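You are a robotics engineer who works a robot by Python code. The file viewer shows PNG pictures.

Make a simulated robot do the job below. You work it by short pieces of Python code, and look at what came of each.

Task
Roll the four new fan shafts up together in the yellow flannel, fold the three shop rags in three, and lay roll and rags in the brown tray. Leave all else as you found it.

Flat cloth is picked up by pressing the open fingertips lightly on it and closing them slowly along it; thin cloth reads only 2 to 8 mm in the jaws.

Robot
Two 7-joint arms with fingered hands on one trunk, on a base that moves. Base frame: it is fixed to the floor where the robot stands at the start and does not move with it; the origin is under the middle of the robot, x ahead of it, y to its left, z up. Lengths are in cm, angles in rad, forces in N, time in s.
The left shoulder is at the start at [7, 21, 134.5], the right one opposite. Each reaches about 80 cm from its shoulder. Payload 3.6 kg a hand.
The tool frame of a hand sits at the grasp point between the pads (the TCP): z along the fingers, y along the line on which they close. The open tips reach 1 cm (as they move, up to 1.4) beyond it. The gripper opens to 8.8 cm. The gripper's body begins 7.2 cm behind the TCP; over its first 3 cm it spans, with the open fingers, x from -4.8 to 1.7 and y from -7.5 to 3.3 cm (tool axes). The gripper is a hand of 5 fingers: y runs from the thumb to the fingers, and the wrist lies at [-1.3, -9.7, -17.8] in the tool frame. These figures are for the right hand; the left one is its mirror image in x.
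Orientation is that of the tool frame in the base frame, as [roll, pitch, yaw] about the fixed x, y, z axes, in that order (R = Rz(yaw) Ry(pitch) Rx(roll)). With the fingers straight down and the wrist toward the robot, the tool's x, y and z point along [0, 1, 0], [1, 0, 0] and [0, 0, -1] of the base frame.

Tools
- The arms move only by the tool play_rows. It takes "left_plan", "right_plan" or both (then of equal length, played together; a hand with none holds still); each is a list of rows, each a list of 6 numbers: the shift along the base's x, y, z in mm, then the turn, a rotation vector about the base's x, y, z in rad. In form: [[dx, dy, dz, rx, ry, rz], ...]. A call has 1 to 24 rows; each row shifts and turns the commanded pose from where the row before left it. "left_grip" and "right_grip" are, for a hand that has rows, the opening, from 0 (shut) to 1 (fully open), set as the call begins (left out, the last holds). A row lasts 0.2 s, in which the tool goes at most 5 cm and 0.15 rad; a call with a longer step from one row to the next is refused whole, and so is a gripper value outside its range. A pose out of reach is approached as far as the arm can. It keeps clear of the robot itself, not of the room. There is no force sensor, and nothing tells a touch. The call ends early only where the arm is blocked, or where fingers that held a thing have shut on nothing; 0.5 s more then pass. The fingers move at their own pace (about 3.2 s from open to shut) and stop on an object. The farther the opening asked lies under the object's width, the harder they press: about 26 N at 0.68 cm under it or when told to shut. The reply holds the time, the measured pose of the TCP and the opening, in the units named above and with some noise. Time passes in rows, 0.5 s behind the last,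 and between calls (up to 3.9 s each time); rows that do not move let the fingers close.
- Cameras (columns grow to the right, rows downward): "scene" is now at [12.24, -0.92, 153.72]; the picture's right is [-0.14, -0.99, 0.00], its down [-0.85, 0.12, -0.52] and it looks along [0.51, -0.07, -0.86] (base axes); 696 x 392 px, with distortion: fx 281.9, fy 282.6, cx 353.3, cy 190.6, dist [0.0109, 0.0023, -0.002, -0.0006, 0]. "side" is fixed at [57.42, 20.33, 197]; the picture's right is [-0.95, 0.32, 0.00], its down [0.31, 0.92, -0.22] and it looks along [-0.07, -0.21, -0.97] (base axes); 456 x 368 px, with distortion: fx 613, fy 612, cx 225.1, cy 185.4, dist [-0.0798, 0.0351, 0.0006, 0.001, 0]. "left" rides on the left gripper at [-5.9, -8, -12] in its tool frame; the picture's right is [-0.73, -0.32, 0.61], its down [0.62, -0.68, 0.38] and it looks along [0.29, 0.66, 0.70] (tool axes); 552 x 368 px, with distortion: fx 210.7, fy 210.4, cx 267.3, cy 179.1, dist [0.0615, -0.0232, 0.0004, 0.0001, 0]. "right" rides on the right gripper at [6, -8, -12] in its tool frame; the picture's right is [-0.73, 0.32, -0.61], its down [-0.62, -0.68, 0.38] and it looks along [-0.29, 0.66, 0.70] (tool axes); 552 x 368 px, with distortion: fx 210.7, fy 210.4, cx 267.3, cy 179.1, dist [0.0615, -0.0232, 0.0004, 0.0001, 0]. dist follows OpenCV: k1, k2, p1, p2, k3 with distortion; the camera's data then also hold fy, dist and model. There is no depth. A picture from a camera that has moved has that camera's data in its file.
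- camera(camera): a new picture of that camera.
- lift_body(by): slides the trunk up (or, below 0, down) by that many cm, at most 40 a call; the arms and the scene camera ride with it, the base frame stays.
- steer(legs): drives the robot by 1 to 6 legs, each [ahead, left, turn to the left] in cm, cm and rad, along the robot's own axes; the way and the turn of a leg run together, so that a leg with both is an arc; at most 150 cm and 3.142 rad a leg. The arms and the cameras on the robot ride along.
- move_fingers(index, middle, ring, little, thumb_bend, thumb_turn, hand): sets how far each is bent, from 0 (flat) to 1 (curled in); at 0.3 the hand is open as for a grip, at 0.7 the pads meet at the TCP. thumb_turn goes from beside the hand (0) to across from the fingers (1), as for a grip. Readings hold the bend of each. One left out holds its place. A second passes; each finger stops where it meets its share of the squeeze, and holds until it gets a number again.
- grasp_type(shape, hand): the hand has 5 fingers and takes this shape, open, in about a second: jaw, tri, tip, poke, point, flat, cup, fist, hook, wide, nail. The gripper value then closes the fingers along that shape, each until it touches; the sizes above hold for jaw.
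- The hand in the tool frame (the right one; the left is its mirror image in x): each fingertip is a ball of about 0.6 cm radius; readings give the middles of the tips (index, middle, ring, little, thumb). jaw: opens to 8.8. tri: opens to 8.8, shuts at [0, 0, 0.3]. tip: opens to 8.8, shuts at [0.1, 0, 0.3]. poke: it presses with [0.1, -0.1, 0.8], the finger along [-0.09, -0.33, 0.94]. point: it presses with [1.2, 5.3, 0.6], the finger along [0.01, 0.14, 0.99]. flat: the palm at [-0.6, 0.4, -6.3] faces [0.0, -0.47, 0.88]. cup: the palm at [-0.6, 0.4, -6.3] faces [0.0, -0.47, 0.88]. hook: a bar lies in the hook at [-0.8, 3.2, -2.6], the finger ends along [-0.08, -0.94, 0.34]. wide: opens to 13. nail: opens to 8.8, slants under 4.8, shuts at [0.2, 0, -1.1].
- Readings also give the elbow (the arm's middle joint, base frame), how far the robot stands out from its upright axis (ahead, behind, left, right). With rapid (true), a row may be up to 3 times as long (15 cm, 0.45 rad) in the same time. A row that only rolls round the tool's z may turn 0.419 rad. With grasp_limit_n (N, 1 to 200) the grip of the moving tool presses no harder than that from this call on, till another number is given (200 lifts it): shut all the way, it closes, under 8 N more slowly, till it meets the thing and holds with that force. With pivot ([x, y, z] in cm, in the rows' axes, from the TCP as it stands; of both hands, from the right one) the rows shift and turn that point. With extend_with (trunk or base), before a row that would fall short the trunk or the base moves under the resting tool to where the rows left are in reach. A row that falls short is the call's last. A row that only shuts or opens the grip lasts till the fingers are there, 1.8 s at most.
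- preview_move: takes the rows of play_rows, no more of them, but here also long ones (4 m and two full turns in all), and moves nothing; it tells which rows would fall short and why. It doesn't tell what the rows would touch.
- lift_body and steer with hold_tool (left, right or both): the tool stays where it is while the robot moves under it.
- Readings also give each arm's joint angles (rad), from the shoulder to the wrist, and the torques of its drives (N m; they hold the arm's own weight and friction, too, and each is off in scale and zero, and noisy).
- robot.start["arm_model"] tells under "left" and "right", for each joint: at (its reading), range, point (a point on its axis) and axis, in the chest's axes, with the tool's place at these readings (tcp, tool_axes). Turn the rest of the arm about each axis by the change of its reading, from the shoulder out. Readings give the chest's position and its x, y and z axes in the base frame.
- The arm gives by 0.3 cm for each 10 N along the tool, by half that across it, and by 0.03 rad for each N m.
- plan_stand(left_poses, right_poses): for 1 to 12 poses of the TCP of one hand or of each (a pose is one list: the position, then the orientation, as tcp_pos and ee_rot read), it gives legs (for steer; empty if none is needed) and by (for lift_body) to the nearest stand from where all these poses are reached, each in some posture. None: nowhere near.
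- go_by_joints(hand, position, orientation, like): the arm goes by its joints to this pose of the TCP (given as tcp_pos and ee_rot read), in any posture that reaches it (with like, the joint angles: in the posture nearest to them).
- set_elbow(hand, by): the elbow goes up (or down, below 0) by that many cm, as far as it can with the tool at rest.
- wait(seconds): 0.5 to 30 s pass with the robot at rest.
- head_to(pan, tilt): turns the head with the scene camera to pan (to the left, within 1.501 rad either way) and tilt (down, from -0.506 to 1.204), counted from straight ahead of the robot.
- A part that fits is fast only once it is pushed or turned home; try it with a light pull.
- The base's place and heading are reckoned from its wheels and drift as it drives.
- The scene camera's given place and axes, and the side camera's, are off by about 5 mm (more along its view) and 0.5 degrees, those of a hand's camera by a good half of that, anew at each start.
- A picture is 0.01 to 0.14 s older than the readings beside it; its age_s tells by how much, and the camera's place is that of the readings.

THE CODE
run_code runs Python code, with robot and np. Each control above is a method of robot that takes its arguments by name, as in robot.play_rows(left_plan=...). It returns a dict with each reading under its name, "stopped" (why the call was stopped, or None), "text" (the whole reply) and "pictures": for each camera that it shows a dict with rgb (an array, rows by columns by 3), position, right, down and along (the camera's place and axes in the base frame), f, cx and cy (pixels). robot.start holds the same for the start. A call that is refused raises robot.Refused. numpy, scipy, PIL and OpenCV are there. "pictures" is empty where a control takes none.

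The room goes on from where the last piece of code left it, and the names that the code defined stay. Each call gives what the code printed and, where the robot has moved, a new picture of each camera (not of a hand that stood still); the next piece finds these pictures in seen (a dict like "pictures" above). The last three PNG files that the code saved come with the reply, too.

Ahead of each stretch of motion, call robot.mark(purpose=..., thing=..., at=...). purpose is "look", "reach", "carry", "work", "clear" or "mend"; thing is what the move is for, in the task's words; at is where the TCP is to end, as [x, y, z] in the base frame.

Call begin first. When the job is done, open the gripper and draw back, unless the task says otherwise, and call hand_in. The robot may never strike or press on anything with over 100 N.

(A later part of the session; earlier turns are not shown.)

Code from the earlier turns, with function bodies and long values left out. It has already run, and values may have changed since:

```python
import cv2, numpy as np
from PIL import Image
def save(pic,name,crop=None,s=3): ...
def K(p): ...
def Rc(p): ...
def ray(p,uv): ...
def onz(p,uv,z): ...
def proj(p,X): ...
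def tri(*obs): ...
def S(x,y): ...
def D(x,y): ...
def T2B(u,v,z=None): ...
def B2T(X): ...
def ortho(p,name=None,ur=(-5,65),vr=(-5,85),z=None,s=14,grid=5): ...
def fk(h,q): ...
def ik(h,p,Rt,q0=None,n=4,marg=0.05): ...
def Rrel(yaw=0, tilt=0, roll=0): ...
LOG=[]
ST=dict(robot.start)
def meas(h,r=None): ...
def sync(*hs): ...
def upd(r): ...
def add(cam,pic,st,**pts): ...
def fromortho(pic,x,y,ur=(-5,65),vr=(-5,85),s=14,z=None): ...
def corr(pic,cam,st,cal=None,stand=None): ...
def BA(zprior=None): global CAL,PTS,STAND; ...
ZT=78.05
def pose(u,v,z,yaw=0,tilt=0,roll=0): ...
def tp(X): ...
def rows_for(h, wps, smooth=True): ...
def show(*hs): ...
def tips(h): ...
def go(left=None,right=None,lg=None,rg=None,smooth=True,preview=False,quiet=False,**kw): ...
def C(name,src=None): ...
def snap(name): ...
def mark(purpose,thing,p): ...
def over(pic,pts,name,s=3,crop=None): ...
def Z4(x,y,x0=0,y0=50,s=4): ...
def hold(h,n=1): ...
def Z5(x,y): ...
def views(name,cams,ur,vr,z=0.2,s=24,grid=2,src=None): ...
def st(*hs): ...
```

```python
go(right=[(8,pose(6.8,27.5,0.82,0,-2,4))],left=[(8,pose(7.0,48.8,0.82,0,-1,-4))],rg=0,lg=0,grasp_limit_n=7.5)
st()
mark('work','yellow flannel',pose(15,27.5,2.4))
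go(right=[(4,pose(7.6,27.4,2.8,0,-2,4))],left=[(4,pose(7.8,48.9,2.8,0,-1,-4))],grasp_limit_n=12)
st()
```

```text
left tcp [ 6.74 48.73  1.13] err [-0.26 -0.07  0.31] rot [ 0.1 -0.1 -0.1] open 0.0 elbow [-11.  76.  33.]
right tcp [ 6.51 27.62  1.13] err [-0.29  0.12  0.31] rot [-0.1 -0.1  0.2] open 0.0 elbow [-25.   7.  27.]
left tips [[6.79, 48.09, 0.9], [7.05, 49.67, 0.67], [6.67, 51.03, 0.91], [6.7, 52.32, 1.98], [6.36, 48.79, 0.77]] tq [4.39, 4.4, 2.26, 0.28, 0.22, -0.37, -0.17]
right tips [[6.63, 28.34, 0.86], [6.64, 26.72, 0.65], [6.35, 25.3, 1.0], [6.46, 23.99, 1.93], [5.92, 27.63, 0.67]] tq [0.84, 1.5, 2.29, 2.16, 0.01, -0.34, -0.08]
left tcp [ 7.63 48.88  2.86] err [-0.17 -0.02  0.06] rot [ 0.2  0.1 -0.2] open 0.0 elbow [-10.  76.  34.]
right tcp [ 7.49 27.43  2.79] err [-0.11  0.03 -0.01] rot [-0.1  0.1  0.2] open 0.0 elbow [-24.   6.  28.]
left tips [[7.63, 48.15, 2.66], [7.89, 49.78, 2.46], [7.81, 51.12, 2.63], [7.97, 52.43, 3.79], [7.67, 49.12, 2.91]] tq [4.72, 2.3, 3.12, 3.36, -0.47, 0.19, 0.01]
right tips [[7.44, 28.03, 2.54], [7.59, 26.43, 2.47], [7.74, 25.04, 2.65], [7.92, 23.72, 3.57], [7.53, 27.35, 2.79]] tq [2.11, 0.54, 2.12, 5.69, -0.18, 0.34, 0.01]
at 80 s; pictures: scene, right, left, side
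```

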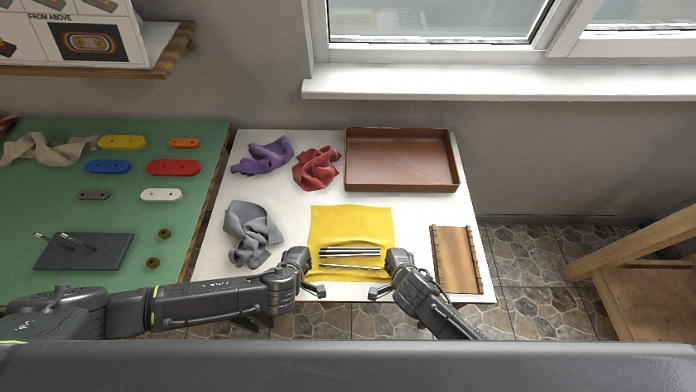

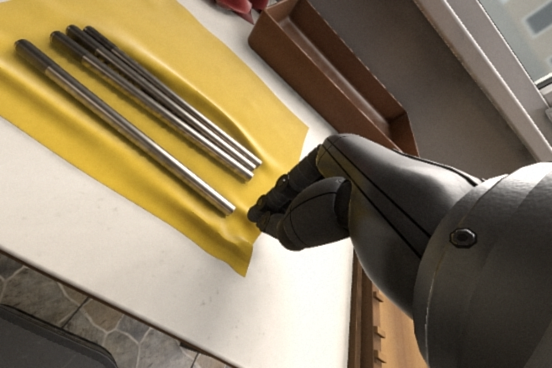

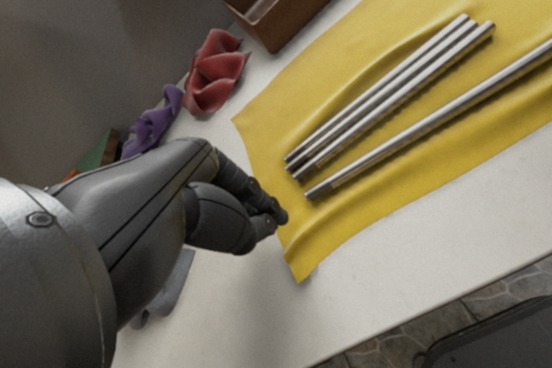

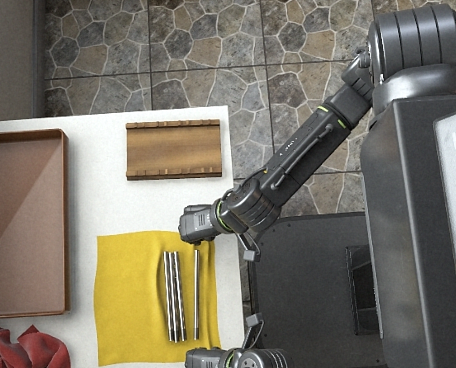

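```python
views('a.png',['left','right'],(0,22),(22,54),s=26)
a=cv2.resize(seen['left']['rgb'][120:310,220:420],None,fx=4,fy=4,interpolation=cv2.INTER_CUBIC)
b=cv2.resize(seen['right']['rgb'][110:300,120:320],None,fx=4,fy=4,interpolation=cv2.INTER_CUBIC)
Image.fromarray(np.hstack([a,b])).save('b.png')
```

```text
at 80 s; pictures: a.png, b.png
```

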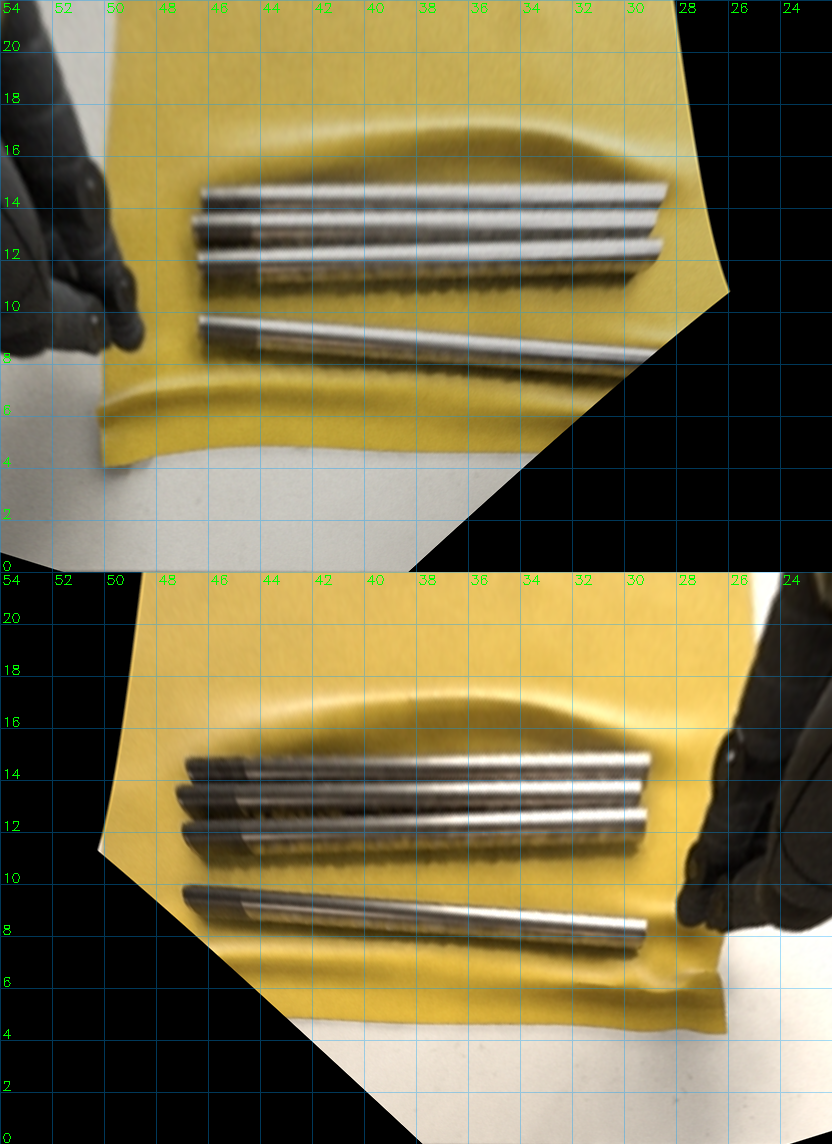

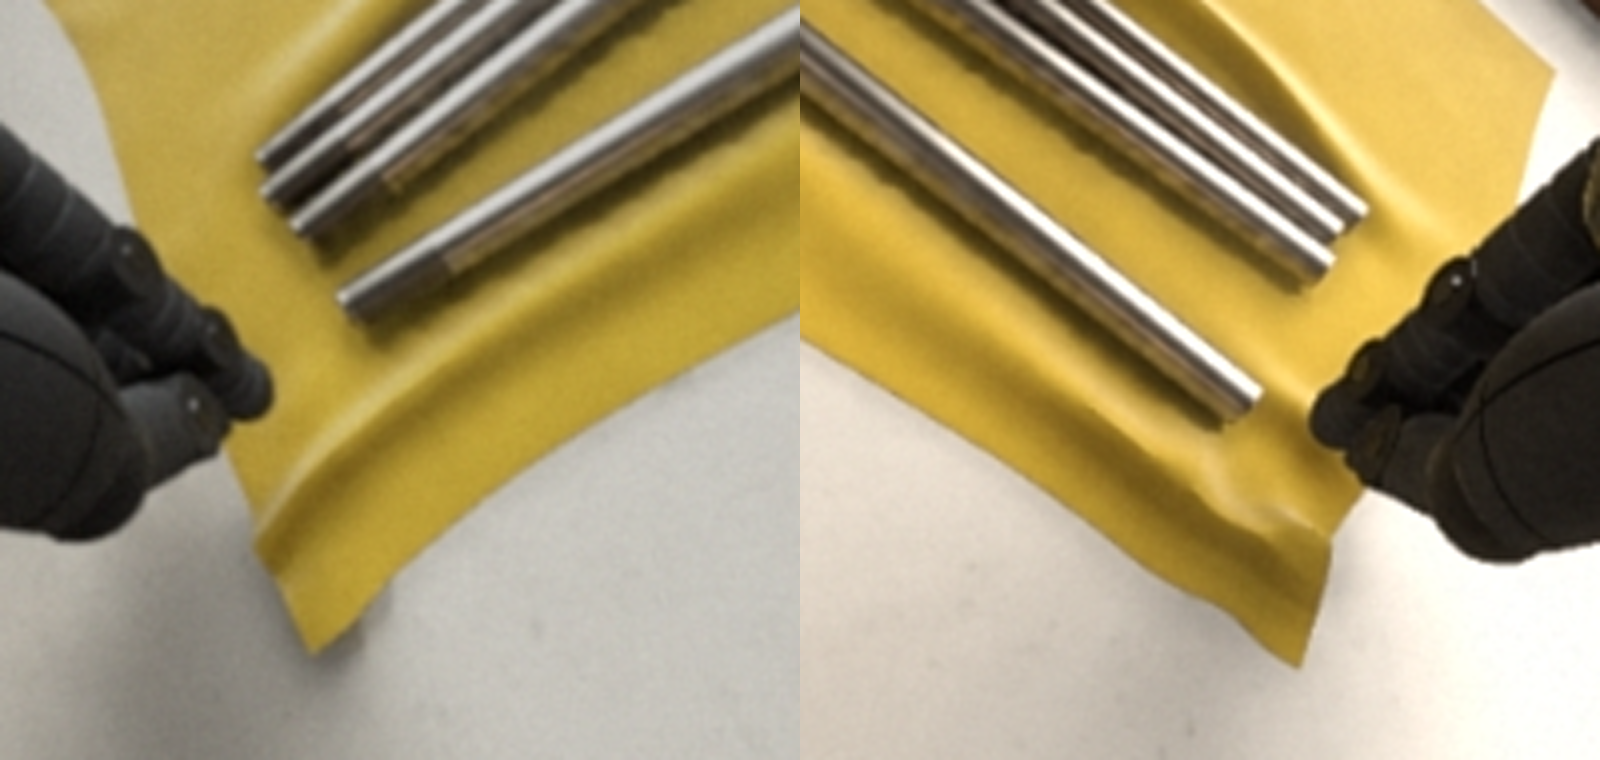

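```python
mark('mend','yellow flannel',pose(7.15,27.5,0.95))
go(right=[(6,pose(7.15,27.5,2.0,0,-2,3)),(4,pose(7.15,27.5,0.95,0,-2,3))],left=[(6,pose(7.05,48.85,2.0,0,-2,-3)),(4,pose(7.05,48.85,0.95,0,-2,-3))],rg=4.0,lg=4.0)
st()
go(right=[(11,pose(8.35,27.5,0.92,0,-2,3))],left=[(11,pose(8.25,48.85,0.92,0,-2,-3))],rg=0,lg=0,grasp_limit_n=5)
st()
def close2(name='b.png',box=(190,140,350,290),s=5):
    a=snap('left')['rgb'];b=snap('right')['rgb']
    a=cv2.resize(a[box[1]:box[3],535-box[2]:535-box[0]],None,fx=s,fy=s,interpolation=cv2.INTER_CUBIC)
    b=cv2.resize(b[box[1]:box[3],box[0]:box[2]],None,fx=s,fy=s,interpolation=cv2.INTER_CUBIC)
    Image.fromarray(np.hstack([a,b])).save(name)
close2()
```

```text
left tcp [ 6.86 48.81  1.08] err [-0.19 -0.04  0.13] rot [-0.3  0.3 -0.1] open 3.96 elbow [-11.  76.  33.]
right tcp [ 7.03 27.53  1.05] err [-0.12  0.03  0.1 ] rot [-0.1  0.3  0.2] open 3.89 elbow [-24.   7.  27.]
left tips [[9.51, 48.32, 0.9], [9.45, 49.7, 0.83], [9.63, 51.08, 0.93], [9.63, 52.4, 1.91], [4.26, 48.77, 0.7]] tq [4.31, 2.58, 2.15, 2.6, -0.13, 0.14, -0.06]
right tips [[9.64, 28.09, 0.75], [9.6, 26.56, 0.77], [9.84, 25.3, 1.03], [9.86, 23.9, 1.93], [4.29, 27.5, 0.62]] tq [2.01, 0.62, 1.63, 5.18, -0.03, 0.23, -0.01]
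left tcp [ 7.97 48.79  1.1 ] err [-0.28 -0.06  0.18] rot [-0.3  0.3 -0.1] open 0.0 elbow [-10.  75.  33.]
right tcp [ 8.13 27.55  1.1 ] err [-0.22  0.05  0.18] rot [-0.1  0.2  0.1] open 0.0 elbow [-23.   7.  27.]
left tips [[8.16, 48.23, 0.85], [7.9, 49.72, 0.64], [7.74, 51.1, 0.87], [7.9, 52.39, 1.9], [7.15, 48.81, 0.75]] tq [4.75, 2.84, 2.53, 1.68, -0.13, 0.08, -0.07]
right tips [[8.15, 28.14, 0.82], [8.34, 26.66, 0.7], [7.97, 25.34, 0.84], [8.14, 23.86, 1.89], [7.3, 27.47, 0.74]] tq [2.07, 0.54, 1.91, 3.99, -0.1, 0.06, -0.06]
at 87 s; pictures: scene, right, left, side, b.png
```

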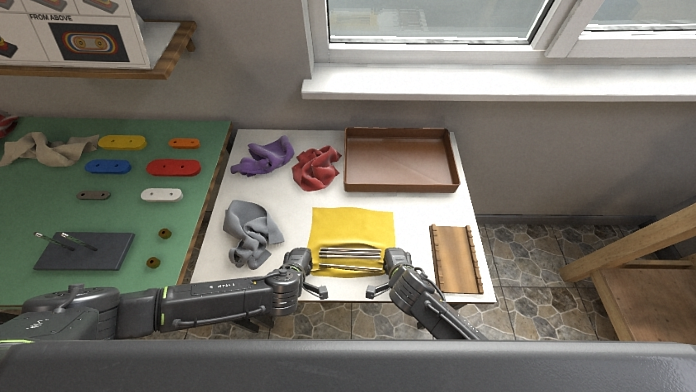

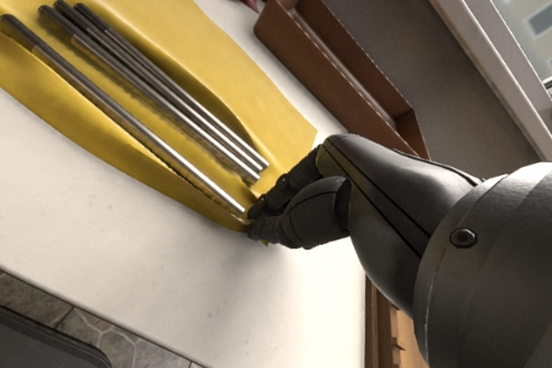

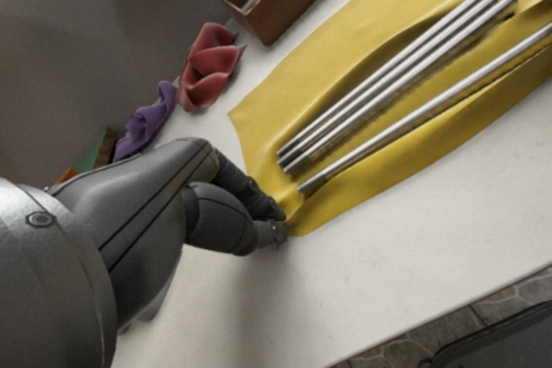

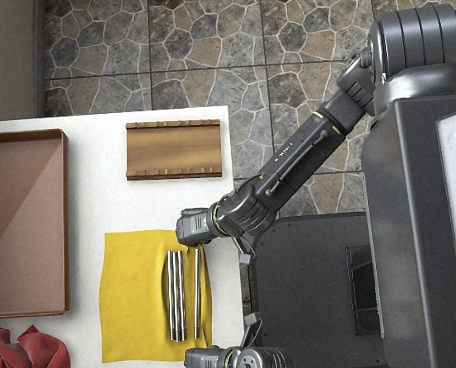

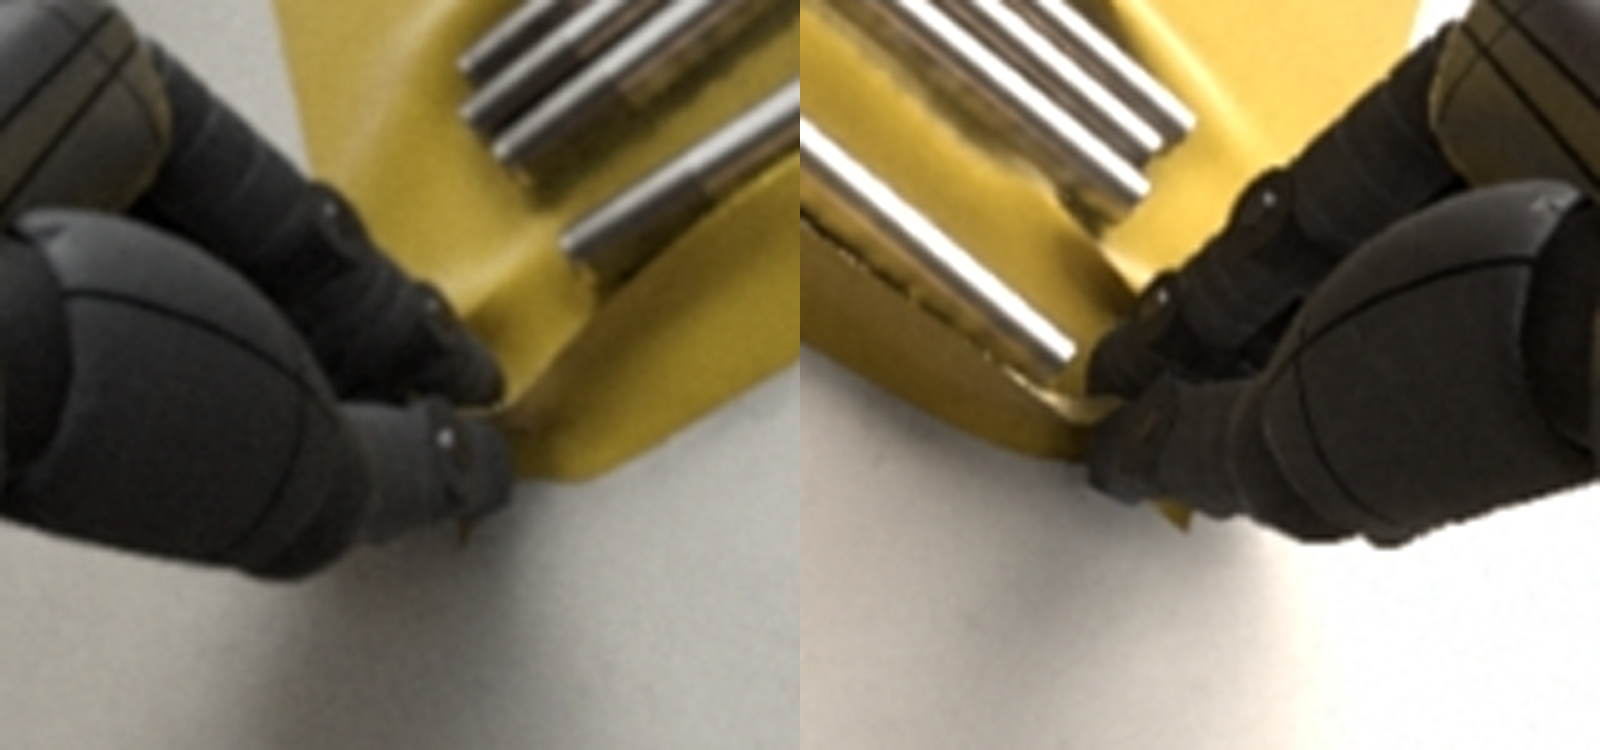

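```python
mark('work','yellow flannel',pose(15,27.5,2.4))
go(right=[(6,pose(8.5,27.45,2.5,0,-2,3))],left=[(6,pose(8.4,48.9,2.5,0,-2,-3))])
st();close2()
```

```text
left tcp [ 8.22 48.84  2.53] err [-0.18 -0.06  0.03] rot [-0.3  0.2 -0. ] open 0.0 elbow [-10.  76.  34.]
right tcp [ 8.36 27.45  2.54] err [-0.14  0.    0.04] rot [-0.2  0.3  0.2] open 0.0 elbow [-23.   7.  27.]
left tips [[8.42, 48.29, 2.28], [8.15, 49.78, 2.07], [7.99, 51.15, 2.3], [8.14, 52.45, 3.33], [7.4, 48.86, 2.18]] tq [5.84, 3.38, 2.91, 3.71, -0.35, -0.01, -0.07]
right tips [[8.38, 28.05, 2.26], [8.58, 26.56, 2.14], [8.2, 25.24, 2.29], [8.38, 23.77, 3.34], [7.57, 27.36, 2.09]] tq [2.5, 1.1, 2.03, 5.92, -0.12, 0.22, 0.0]
at 89 s; pictures: scene, right, left, side, b.png
```

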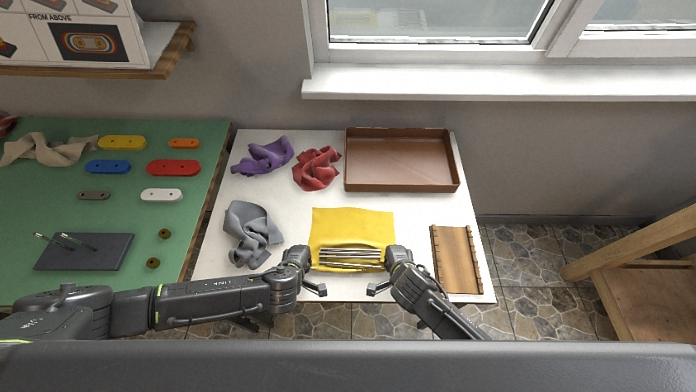

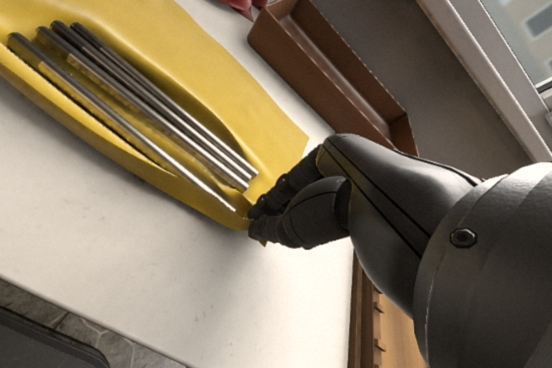

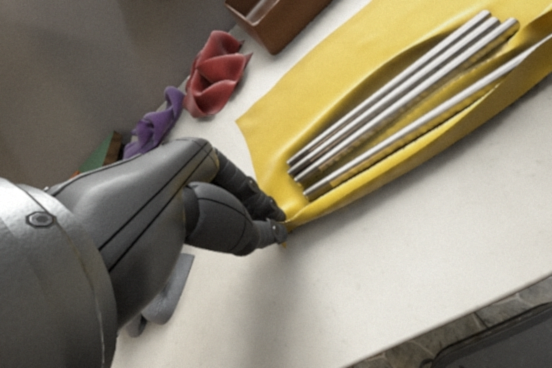

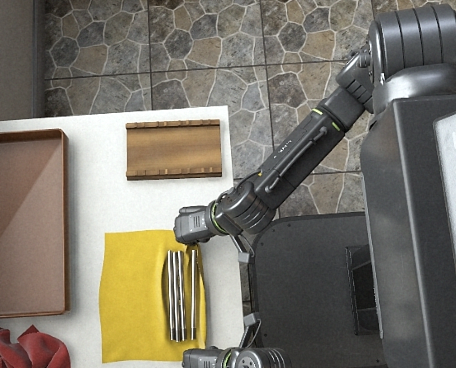

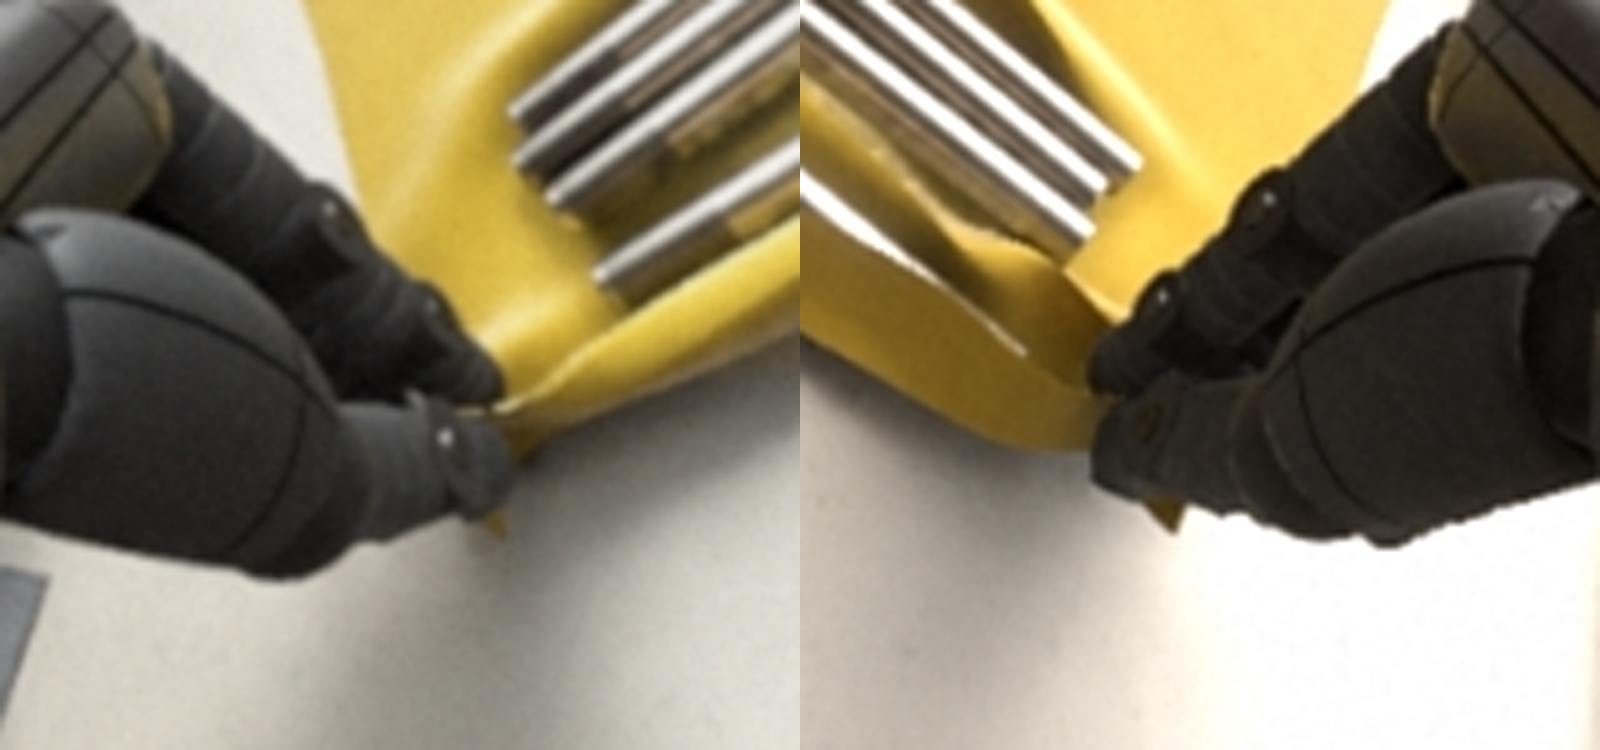

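```python
go(right=[(5,pose(10.5,27.4,3.4,0,-2,3)),(6,pose(13.3,27.4,3.1,0,0,3)),(5,pose(15.3,27.4,2.5,0,2,3))],left=[(5,pose(10.5,48.9,3.4,0,-2,-3)),(6,pose(13.3,48.9,3.1,0,0,-3)),(5,pose(15.3,48.9,2.5,0,2,-3))])
def hands(name='b.png',s=2):
    a=snap('left')['rgb'][:300,200:];b=snap('right')['rgb'][:300,:352]
    Image.fromarray(cv2.resize(np.hstack([a,b]),None,fx=s,fy=s,interpolation=cv2.INTER_CUBIC)).save(name)
hands()
ortho(snap('side'),'a.png',(0,32),(20,52),ZT+.7,s=22,grid=2)
```

```text
left tcp [15.13 48.85  2.54] err [-0.17 -0.05  0.04] rot [-0.1 -0.1 -0.1] open 0.0 elbow [-6. 74. 34.]
right tcp [15.16 27.37  2.54] err [-0.14 -0.03  0.04] rot [-0.1 -0.2  0.2] open 0.0 elbow [-17.   8.  27.]
at 92 s; pictures: scene, right, left, side, b.png, a.png
```

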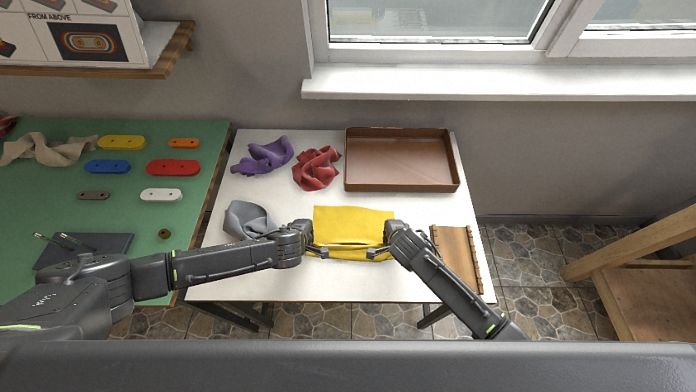

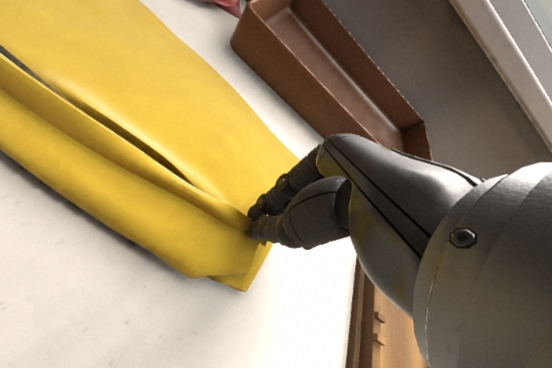

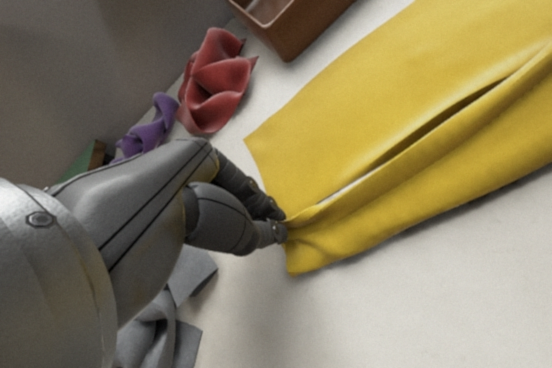

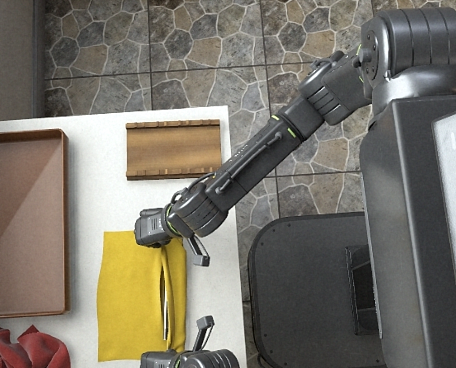

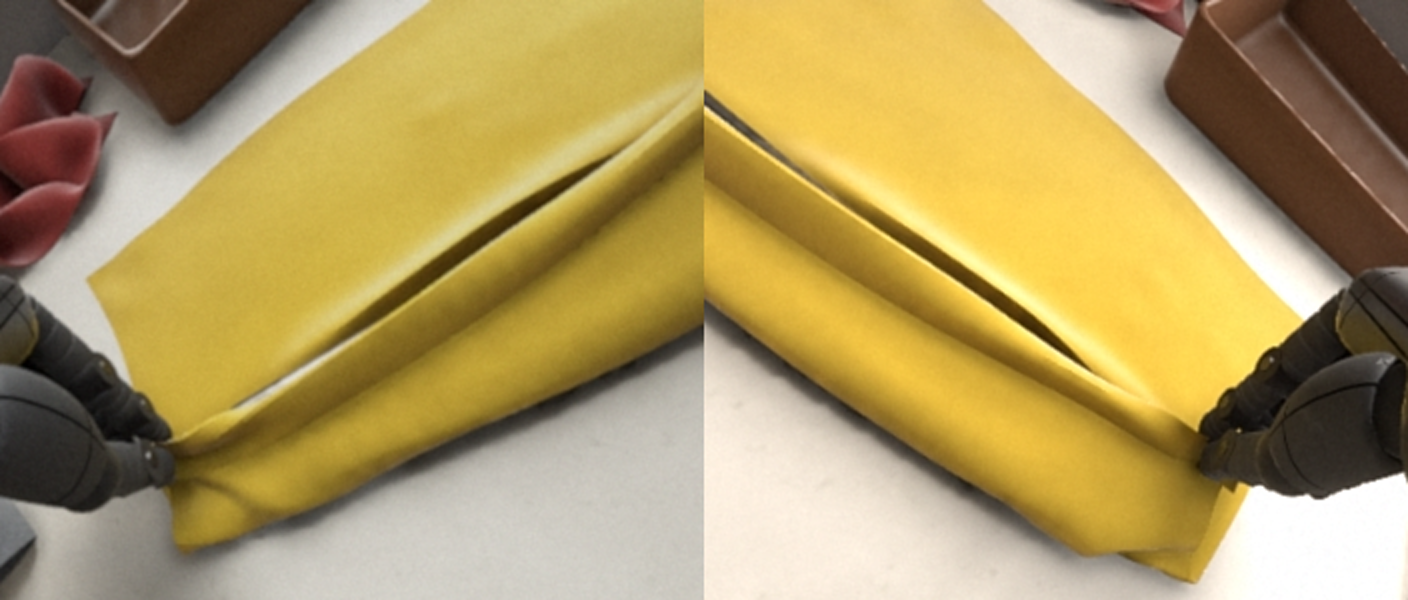

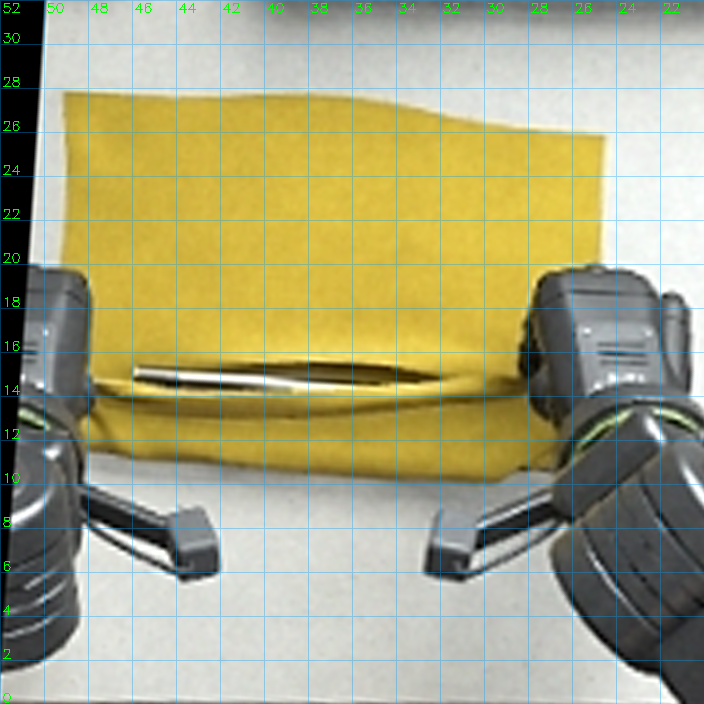

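```python
go(right=[(5,pose(17.3,27.4,1.9,0,4,3))],left=[(5,pose(16.5,48.85,1.9,0,4,-3))],quiet=True)
mark('clear','yellow flannel',pose(19,27.4,1.8))
go(right=[(6,pose(19.0,27.4,1.7,0,2,3))],left=[(6,pose(18.2,48.85,1.7,0,2,-3))],lg=4,rg=4,quiet=True)
mark('reach','yellow flannel',pose(23,26.3,1.0))
go(right=[(3,pose(20.8,27.3,1.9,0,0,3)),(4,pose(22.8,26.5,3.2,0,-2,3))],left=[(3,pose(20.5,48.75,1.9,0,0,-3)),(4,pose(24.4,47.8,3.2,0,-2,-3))])
hands()
ortho(snap('side'),'a.png',(0,32),(20,52),ZT+.7,s=22,grid=2)
```

```text
left tcp [24.23 47.71  3.21] err [-0.17 -0.09  0.01] rot [-0.2  0.3 -0. ] open 3.85 elbow [-2. 70. 35.]
right tcp [22.72 26.45  3.25] err [-0.08 -0.05  0.05] rot [-0.2  0.   0.3] open 3.92 elbow [-12.   9.  28.]
at 97 s; pictures: scene, right, left, side, b.png, a.png
```

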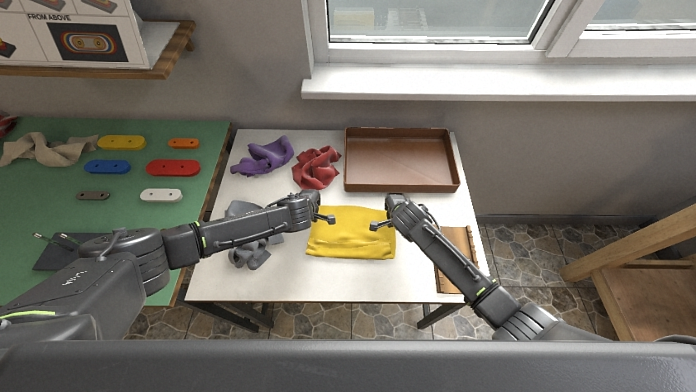

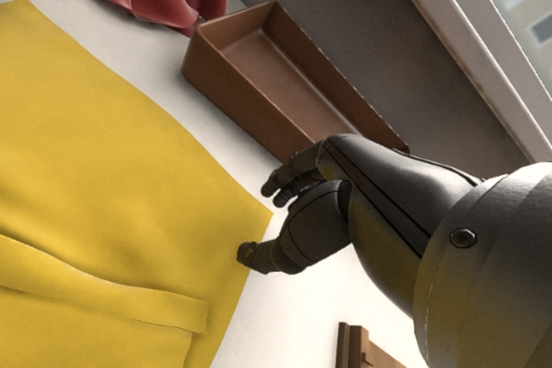

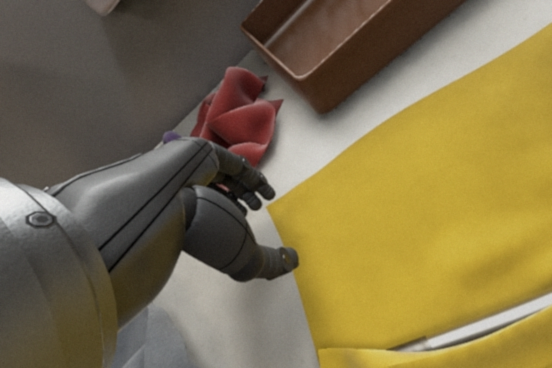

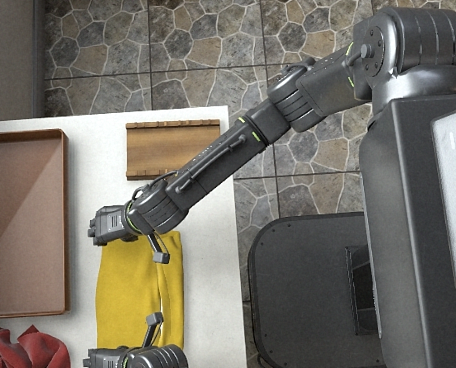

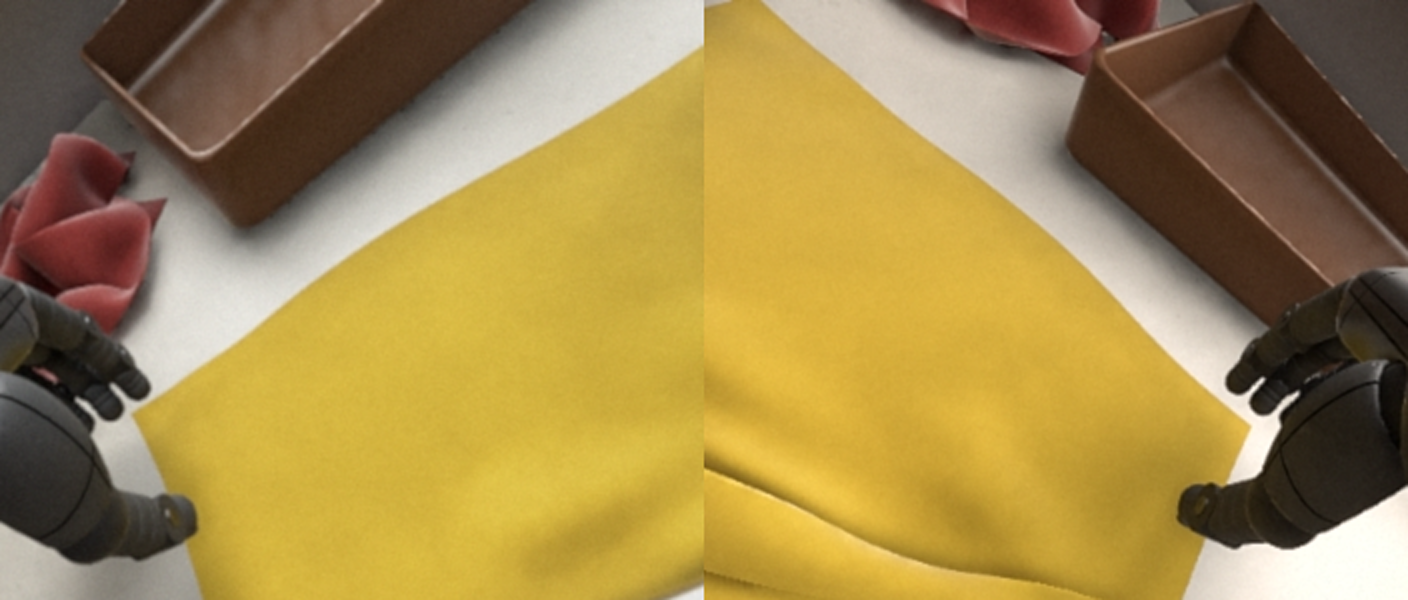

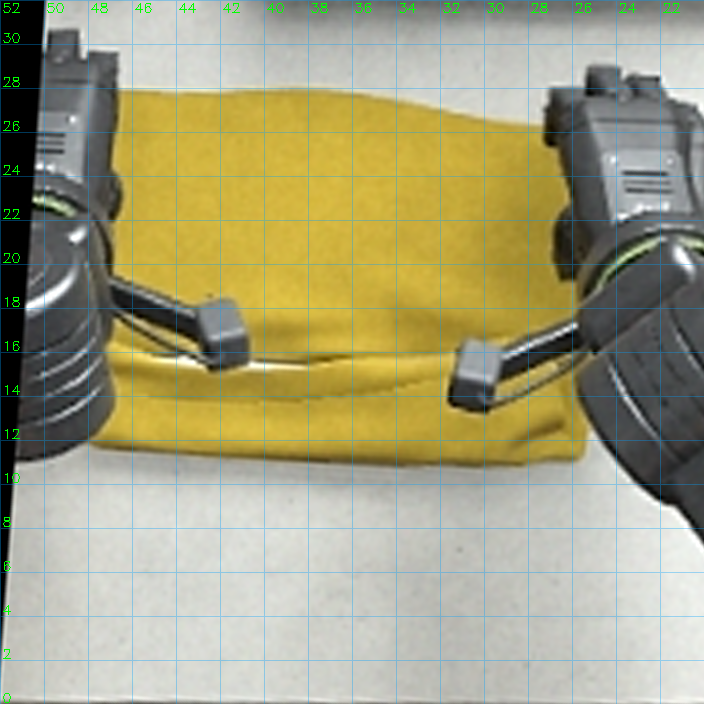

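```python
a=cv2.resize(seen['left']['rgb'][268:368,300:552],None,fx=5,fy=5,interpolation=cv2.INTER_CUBIC)
b=cv2.resize(seen['right']['rgb'][210:368,0:252],None,fx=5,fy=5,interpolation=cv2.INTER_CUBIC)
Image.fromarray(np.vstack([a,b])).save('b.png')
save(seen['scene'],'a.png',(295,195,410,270),10)
views('c.png',['left','right'],(10,32),(22,52),s=24)
```

```text
at 97 s; pictures: b.png, a.png, c.png
```

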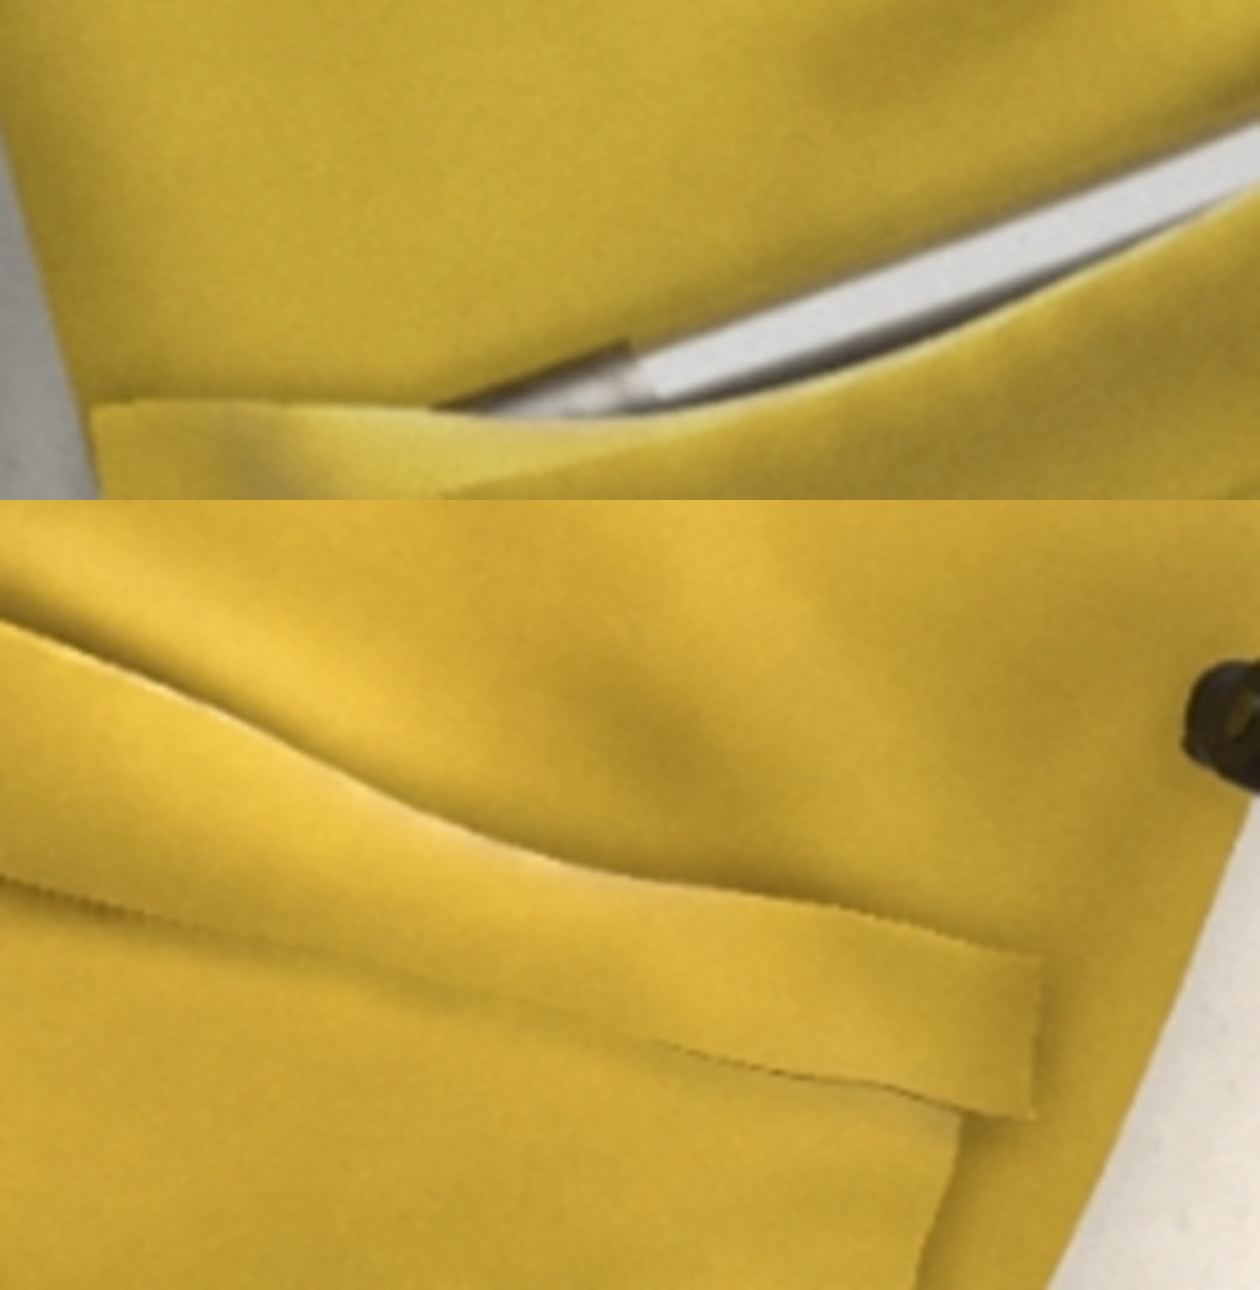

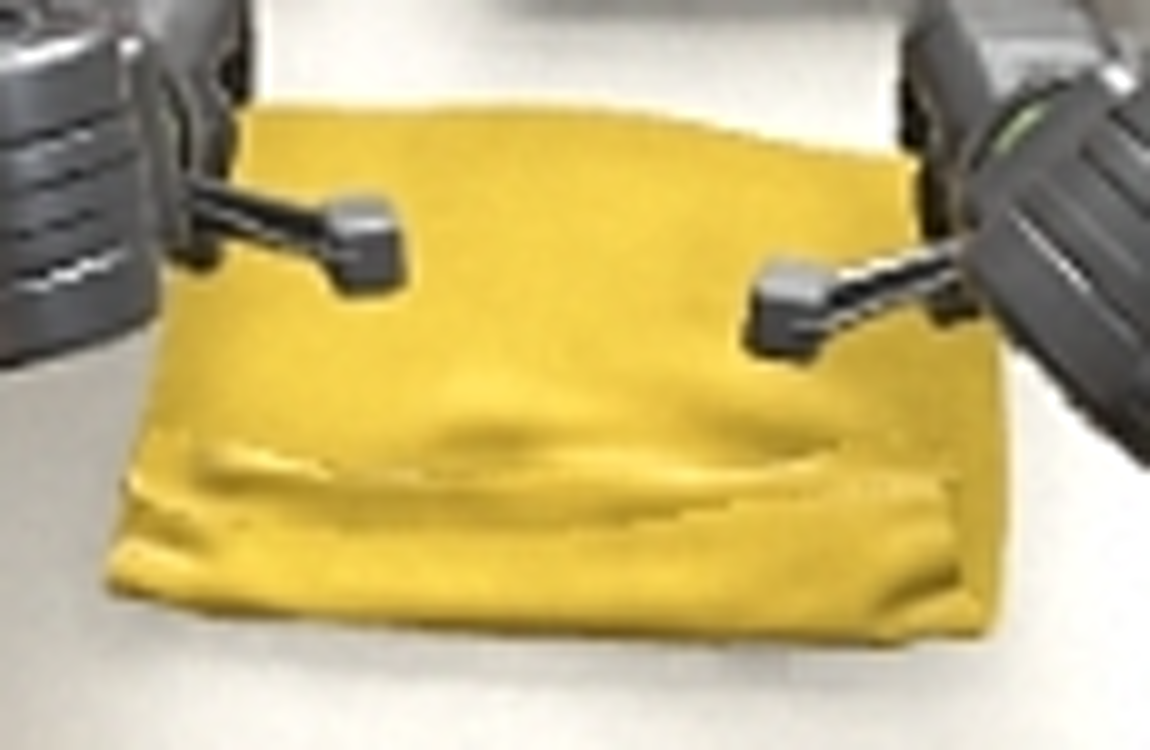

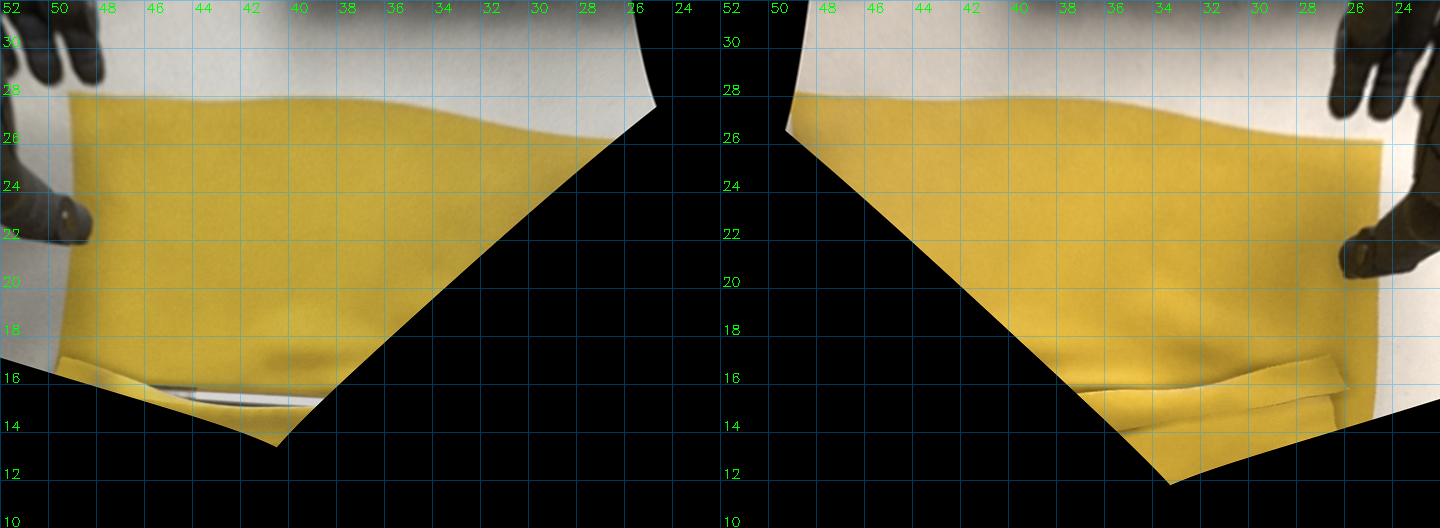

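```python
go(right=[(5,pose(23.6,26.1,0.95,0,-2,3))],left=[(5,pose(25.5,47.6,0.95,0,-2,-3))])
st()
go(right=[(11,pose(22.4,26.1,0.92,0,-2,3))],left=[(11,pose(24.3,47.6,0.92,0,-2,-3))],rg=0,lg=0,grasp_limit_n=5)
mark('work','yellow flannel',pose(8,26.5,1.5))
go(right=[(6,pose(21.8,26.1,3.0,0,-2,3))],left=[(6,pose(23.5,47.7,3.0,0,-2,-3))])
close2()
```

```text
left tcp [25.31 47.54  1.09] err [-0.19 -0.06  0.14] rot [-0.2  0.3 -0. ] open 3.85 elbow [-2. 68. 34.]
right tcp [23.49 26.09  1.1 ] err [-0.11 -0.01  0.15] rot [-0.2 -0.1  0.2] open 3.92 elbow [-11.  10.  28.]
left tips [[27.91, 46.98, 0.8], [27.88, 48.44, 0.77], [27.86, 49.84, 1.08], [28.03, 51.14, 1.97], [22.54, 47.52, 0.73]] tq [9.64, -0.02, 3.37, 1.72, -0.23, 0.31, 0.01]
right tips [[26.08, 26.67, 0.9], [26.06, 25.25, 0.68], [26.13, 23.77, 1.11], [26.28, 22.48, 2.07], [20.82, 26.12, 0.67]] tq [7.38, -0.09, 2.88, 4.45, -0.05, 0.33, -0.02]
left tcp [24.22 47.49  1.1 ] err [-0.08 -0.11  0.18] rot [-0.2  0.2 -0.1] open 0.0 elbow [-2. 69. 34.]
right tcp [22.34 26.09  1.06] err [-0.06 -0.01  0.14] rot [-0.2 -0.1  0.2] open 0.0 elbow [-12.  10.  27.]
left tcp [23.38 47.62  3.08] err [-0.12 -0.08  0.08] rot [-0.2  0.2 -0.1] open 0.0 elbow [-2. 70. 34.]
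right tcp [21.75 26.14  3.05] err [-0.05  0.04  0.05] rot [-0.2 -0.1  0.2] open 0.0 elbow [-13.   9.  27.]
at 105 s; pictures: scene, right, left, side, b.png
```

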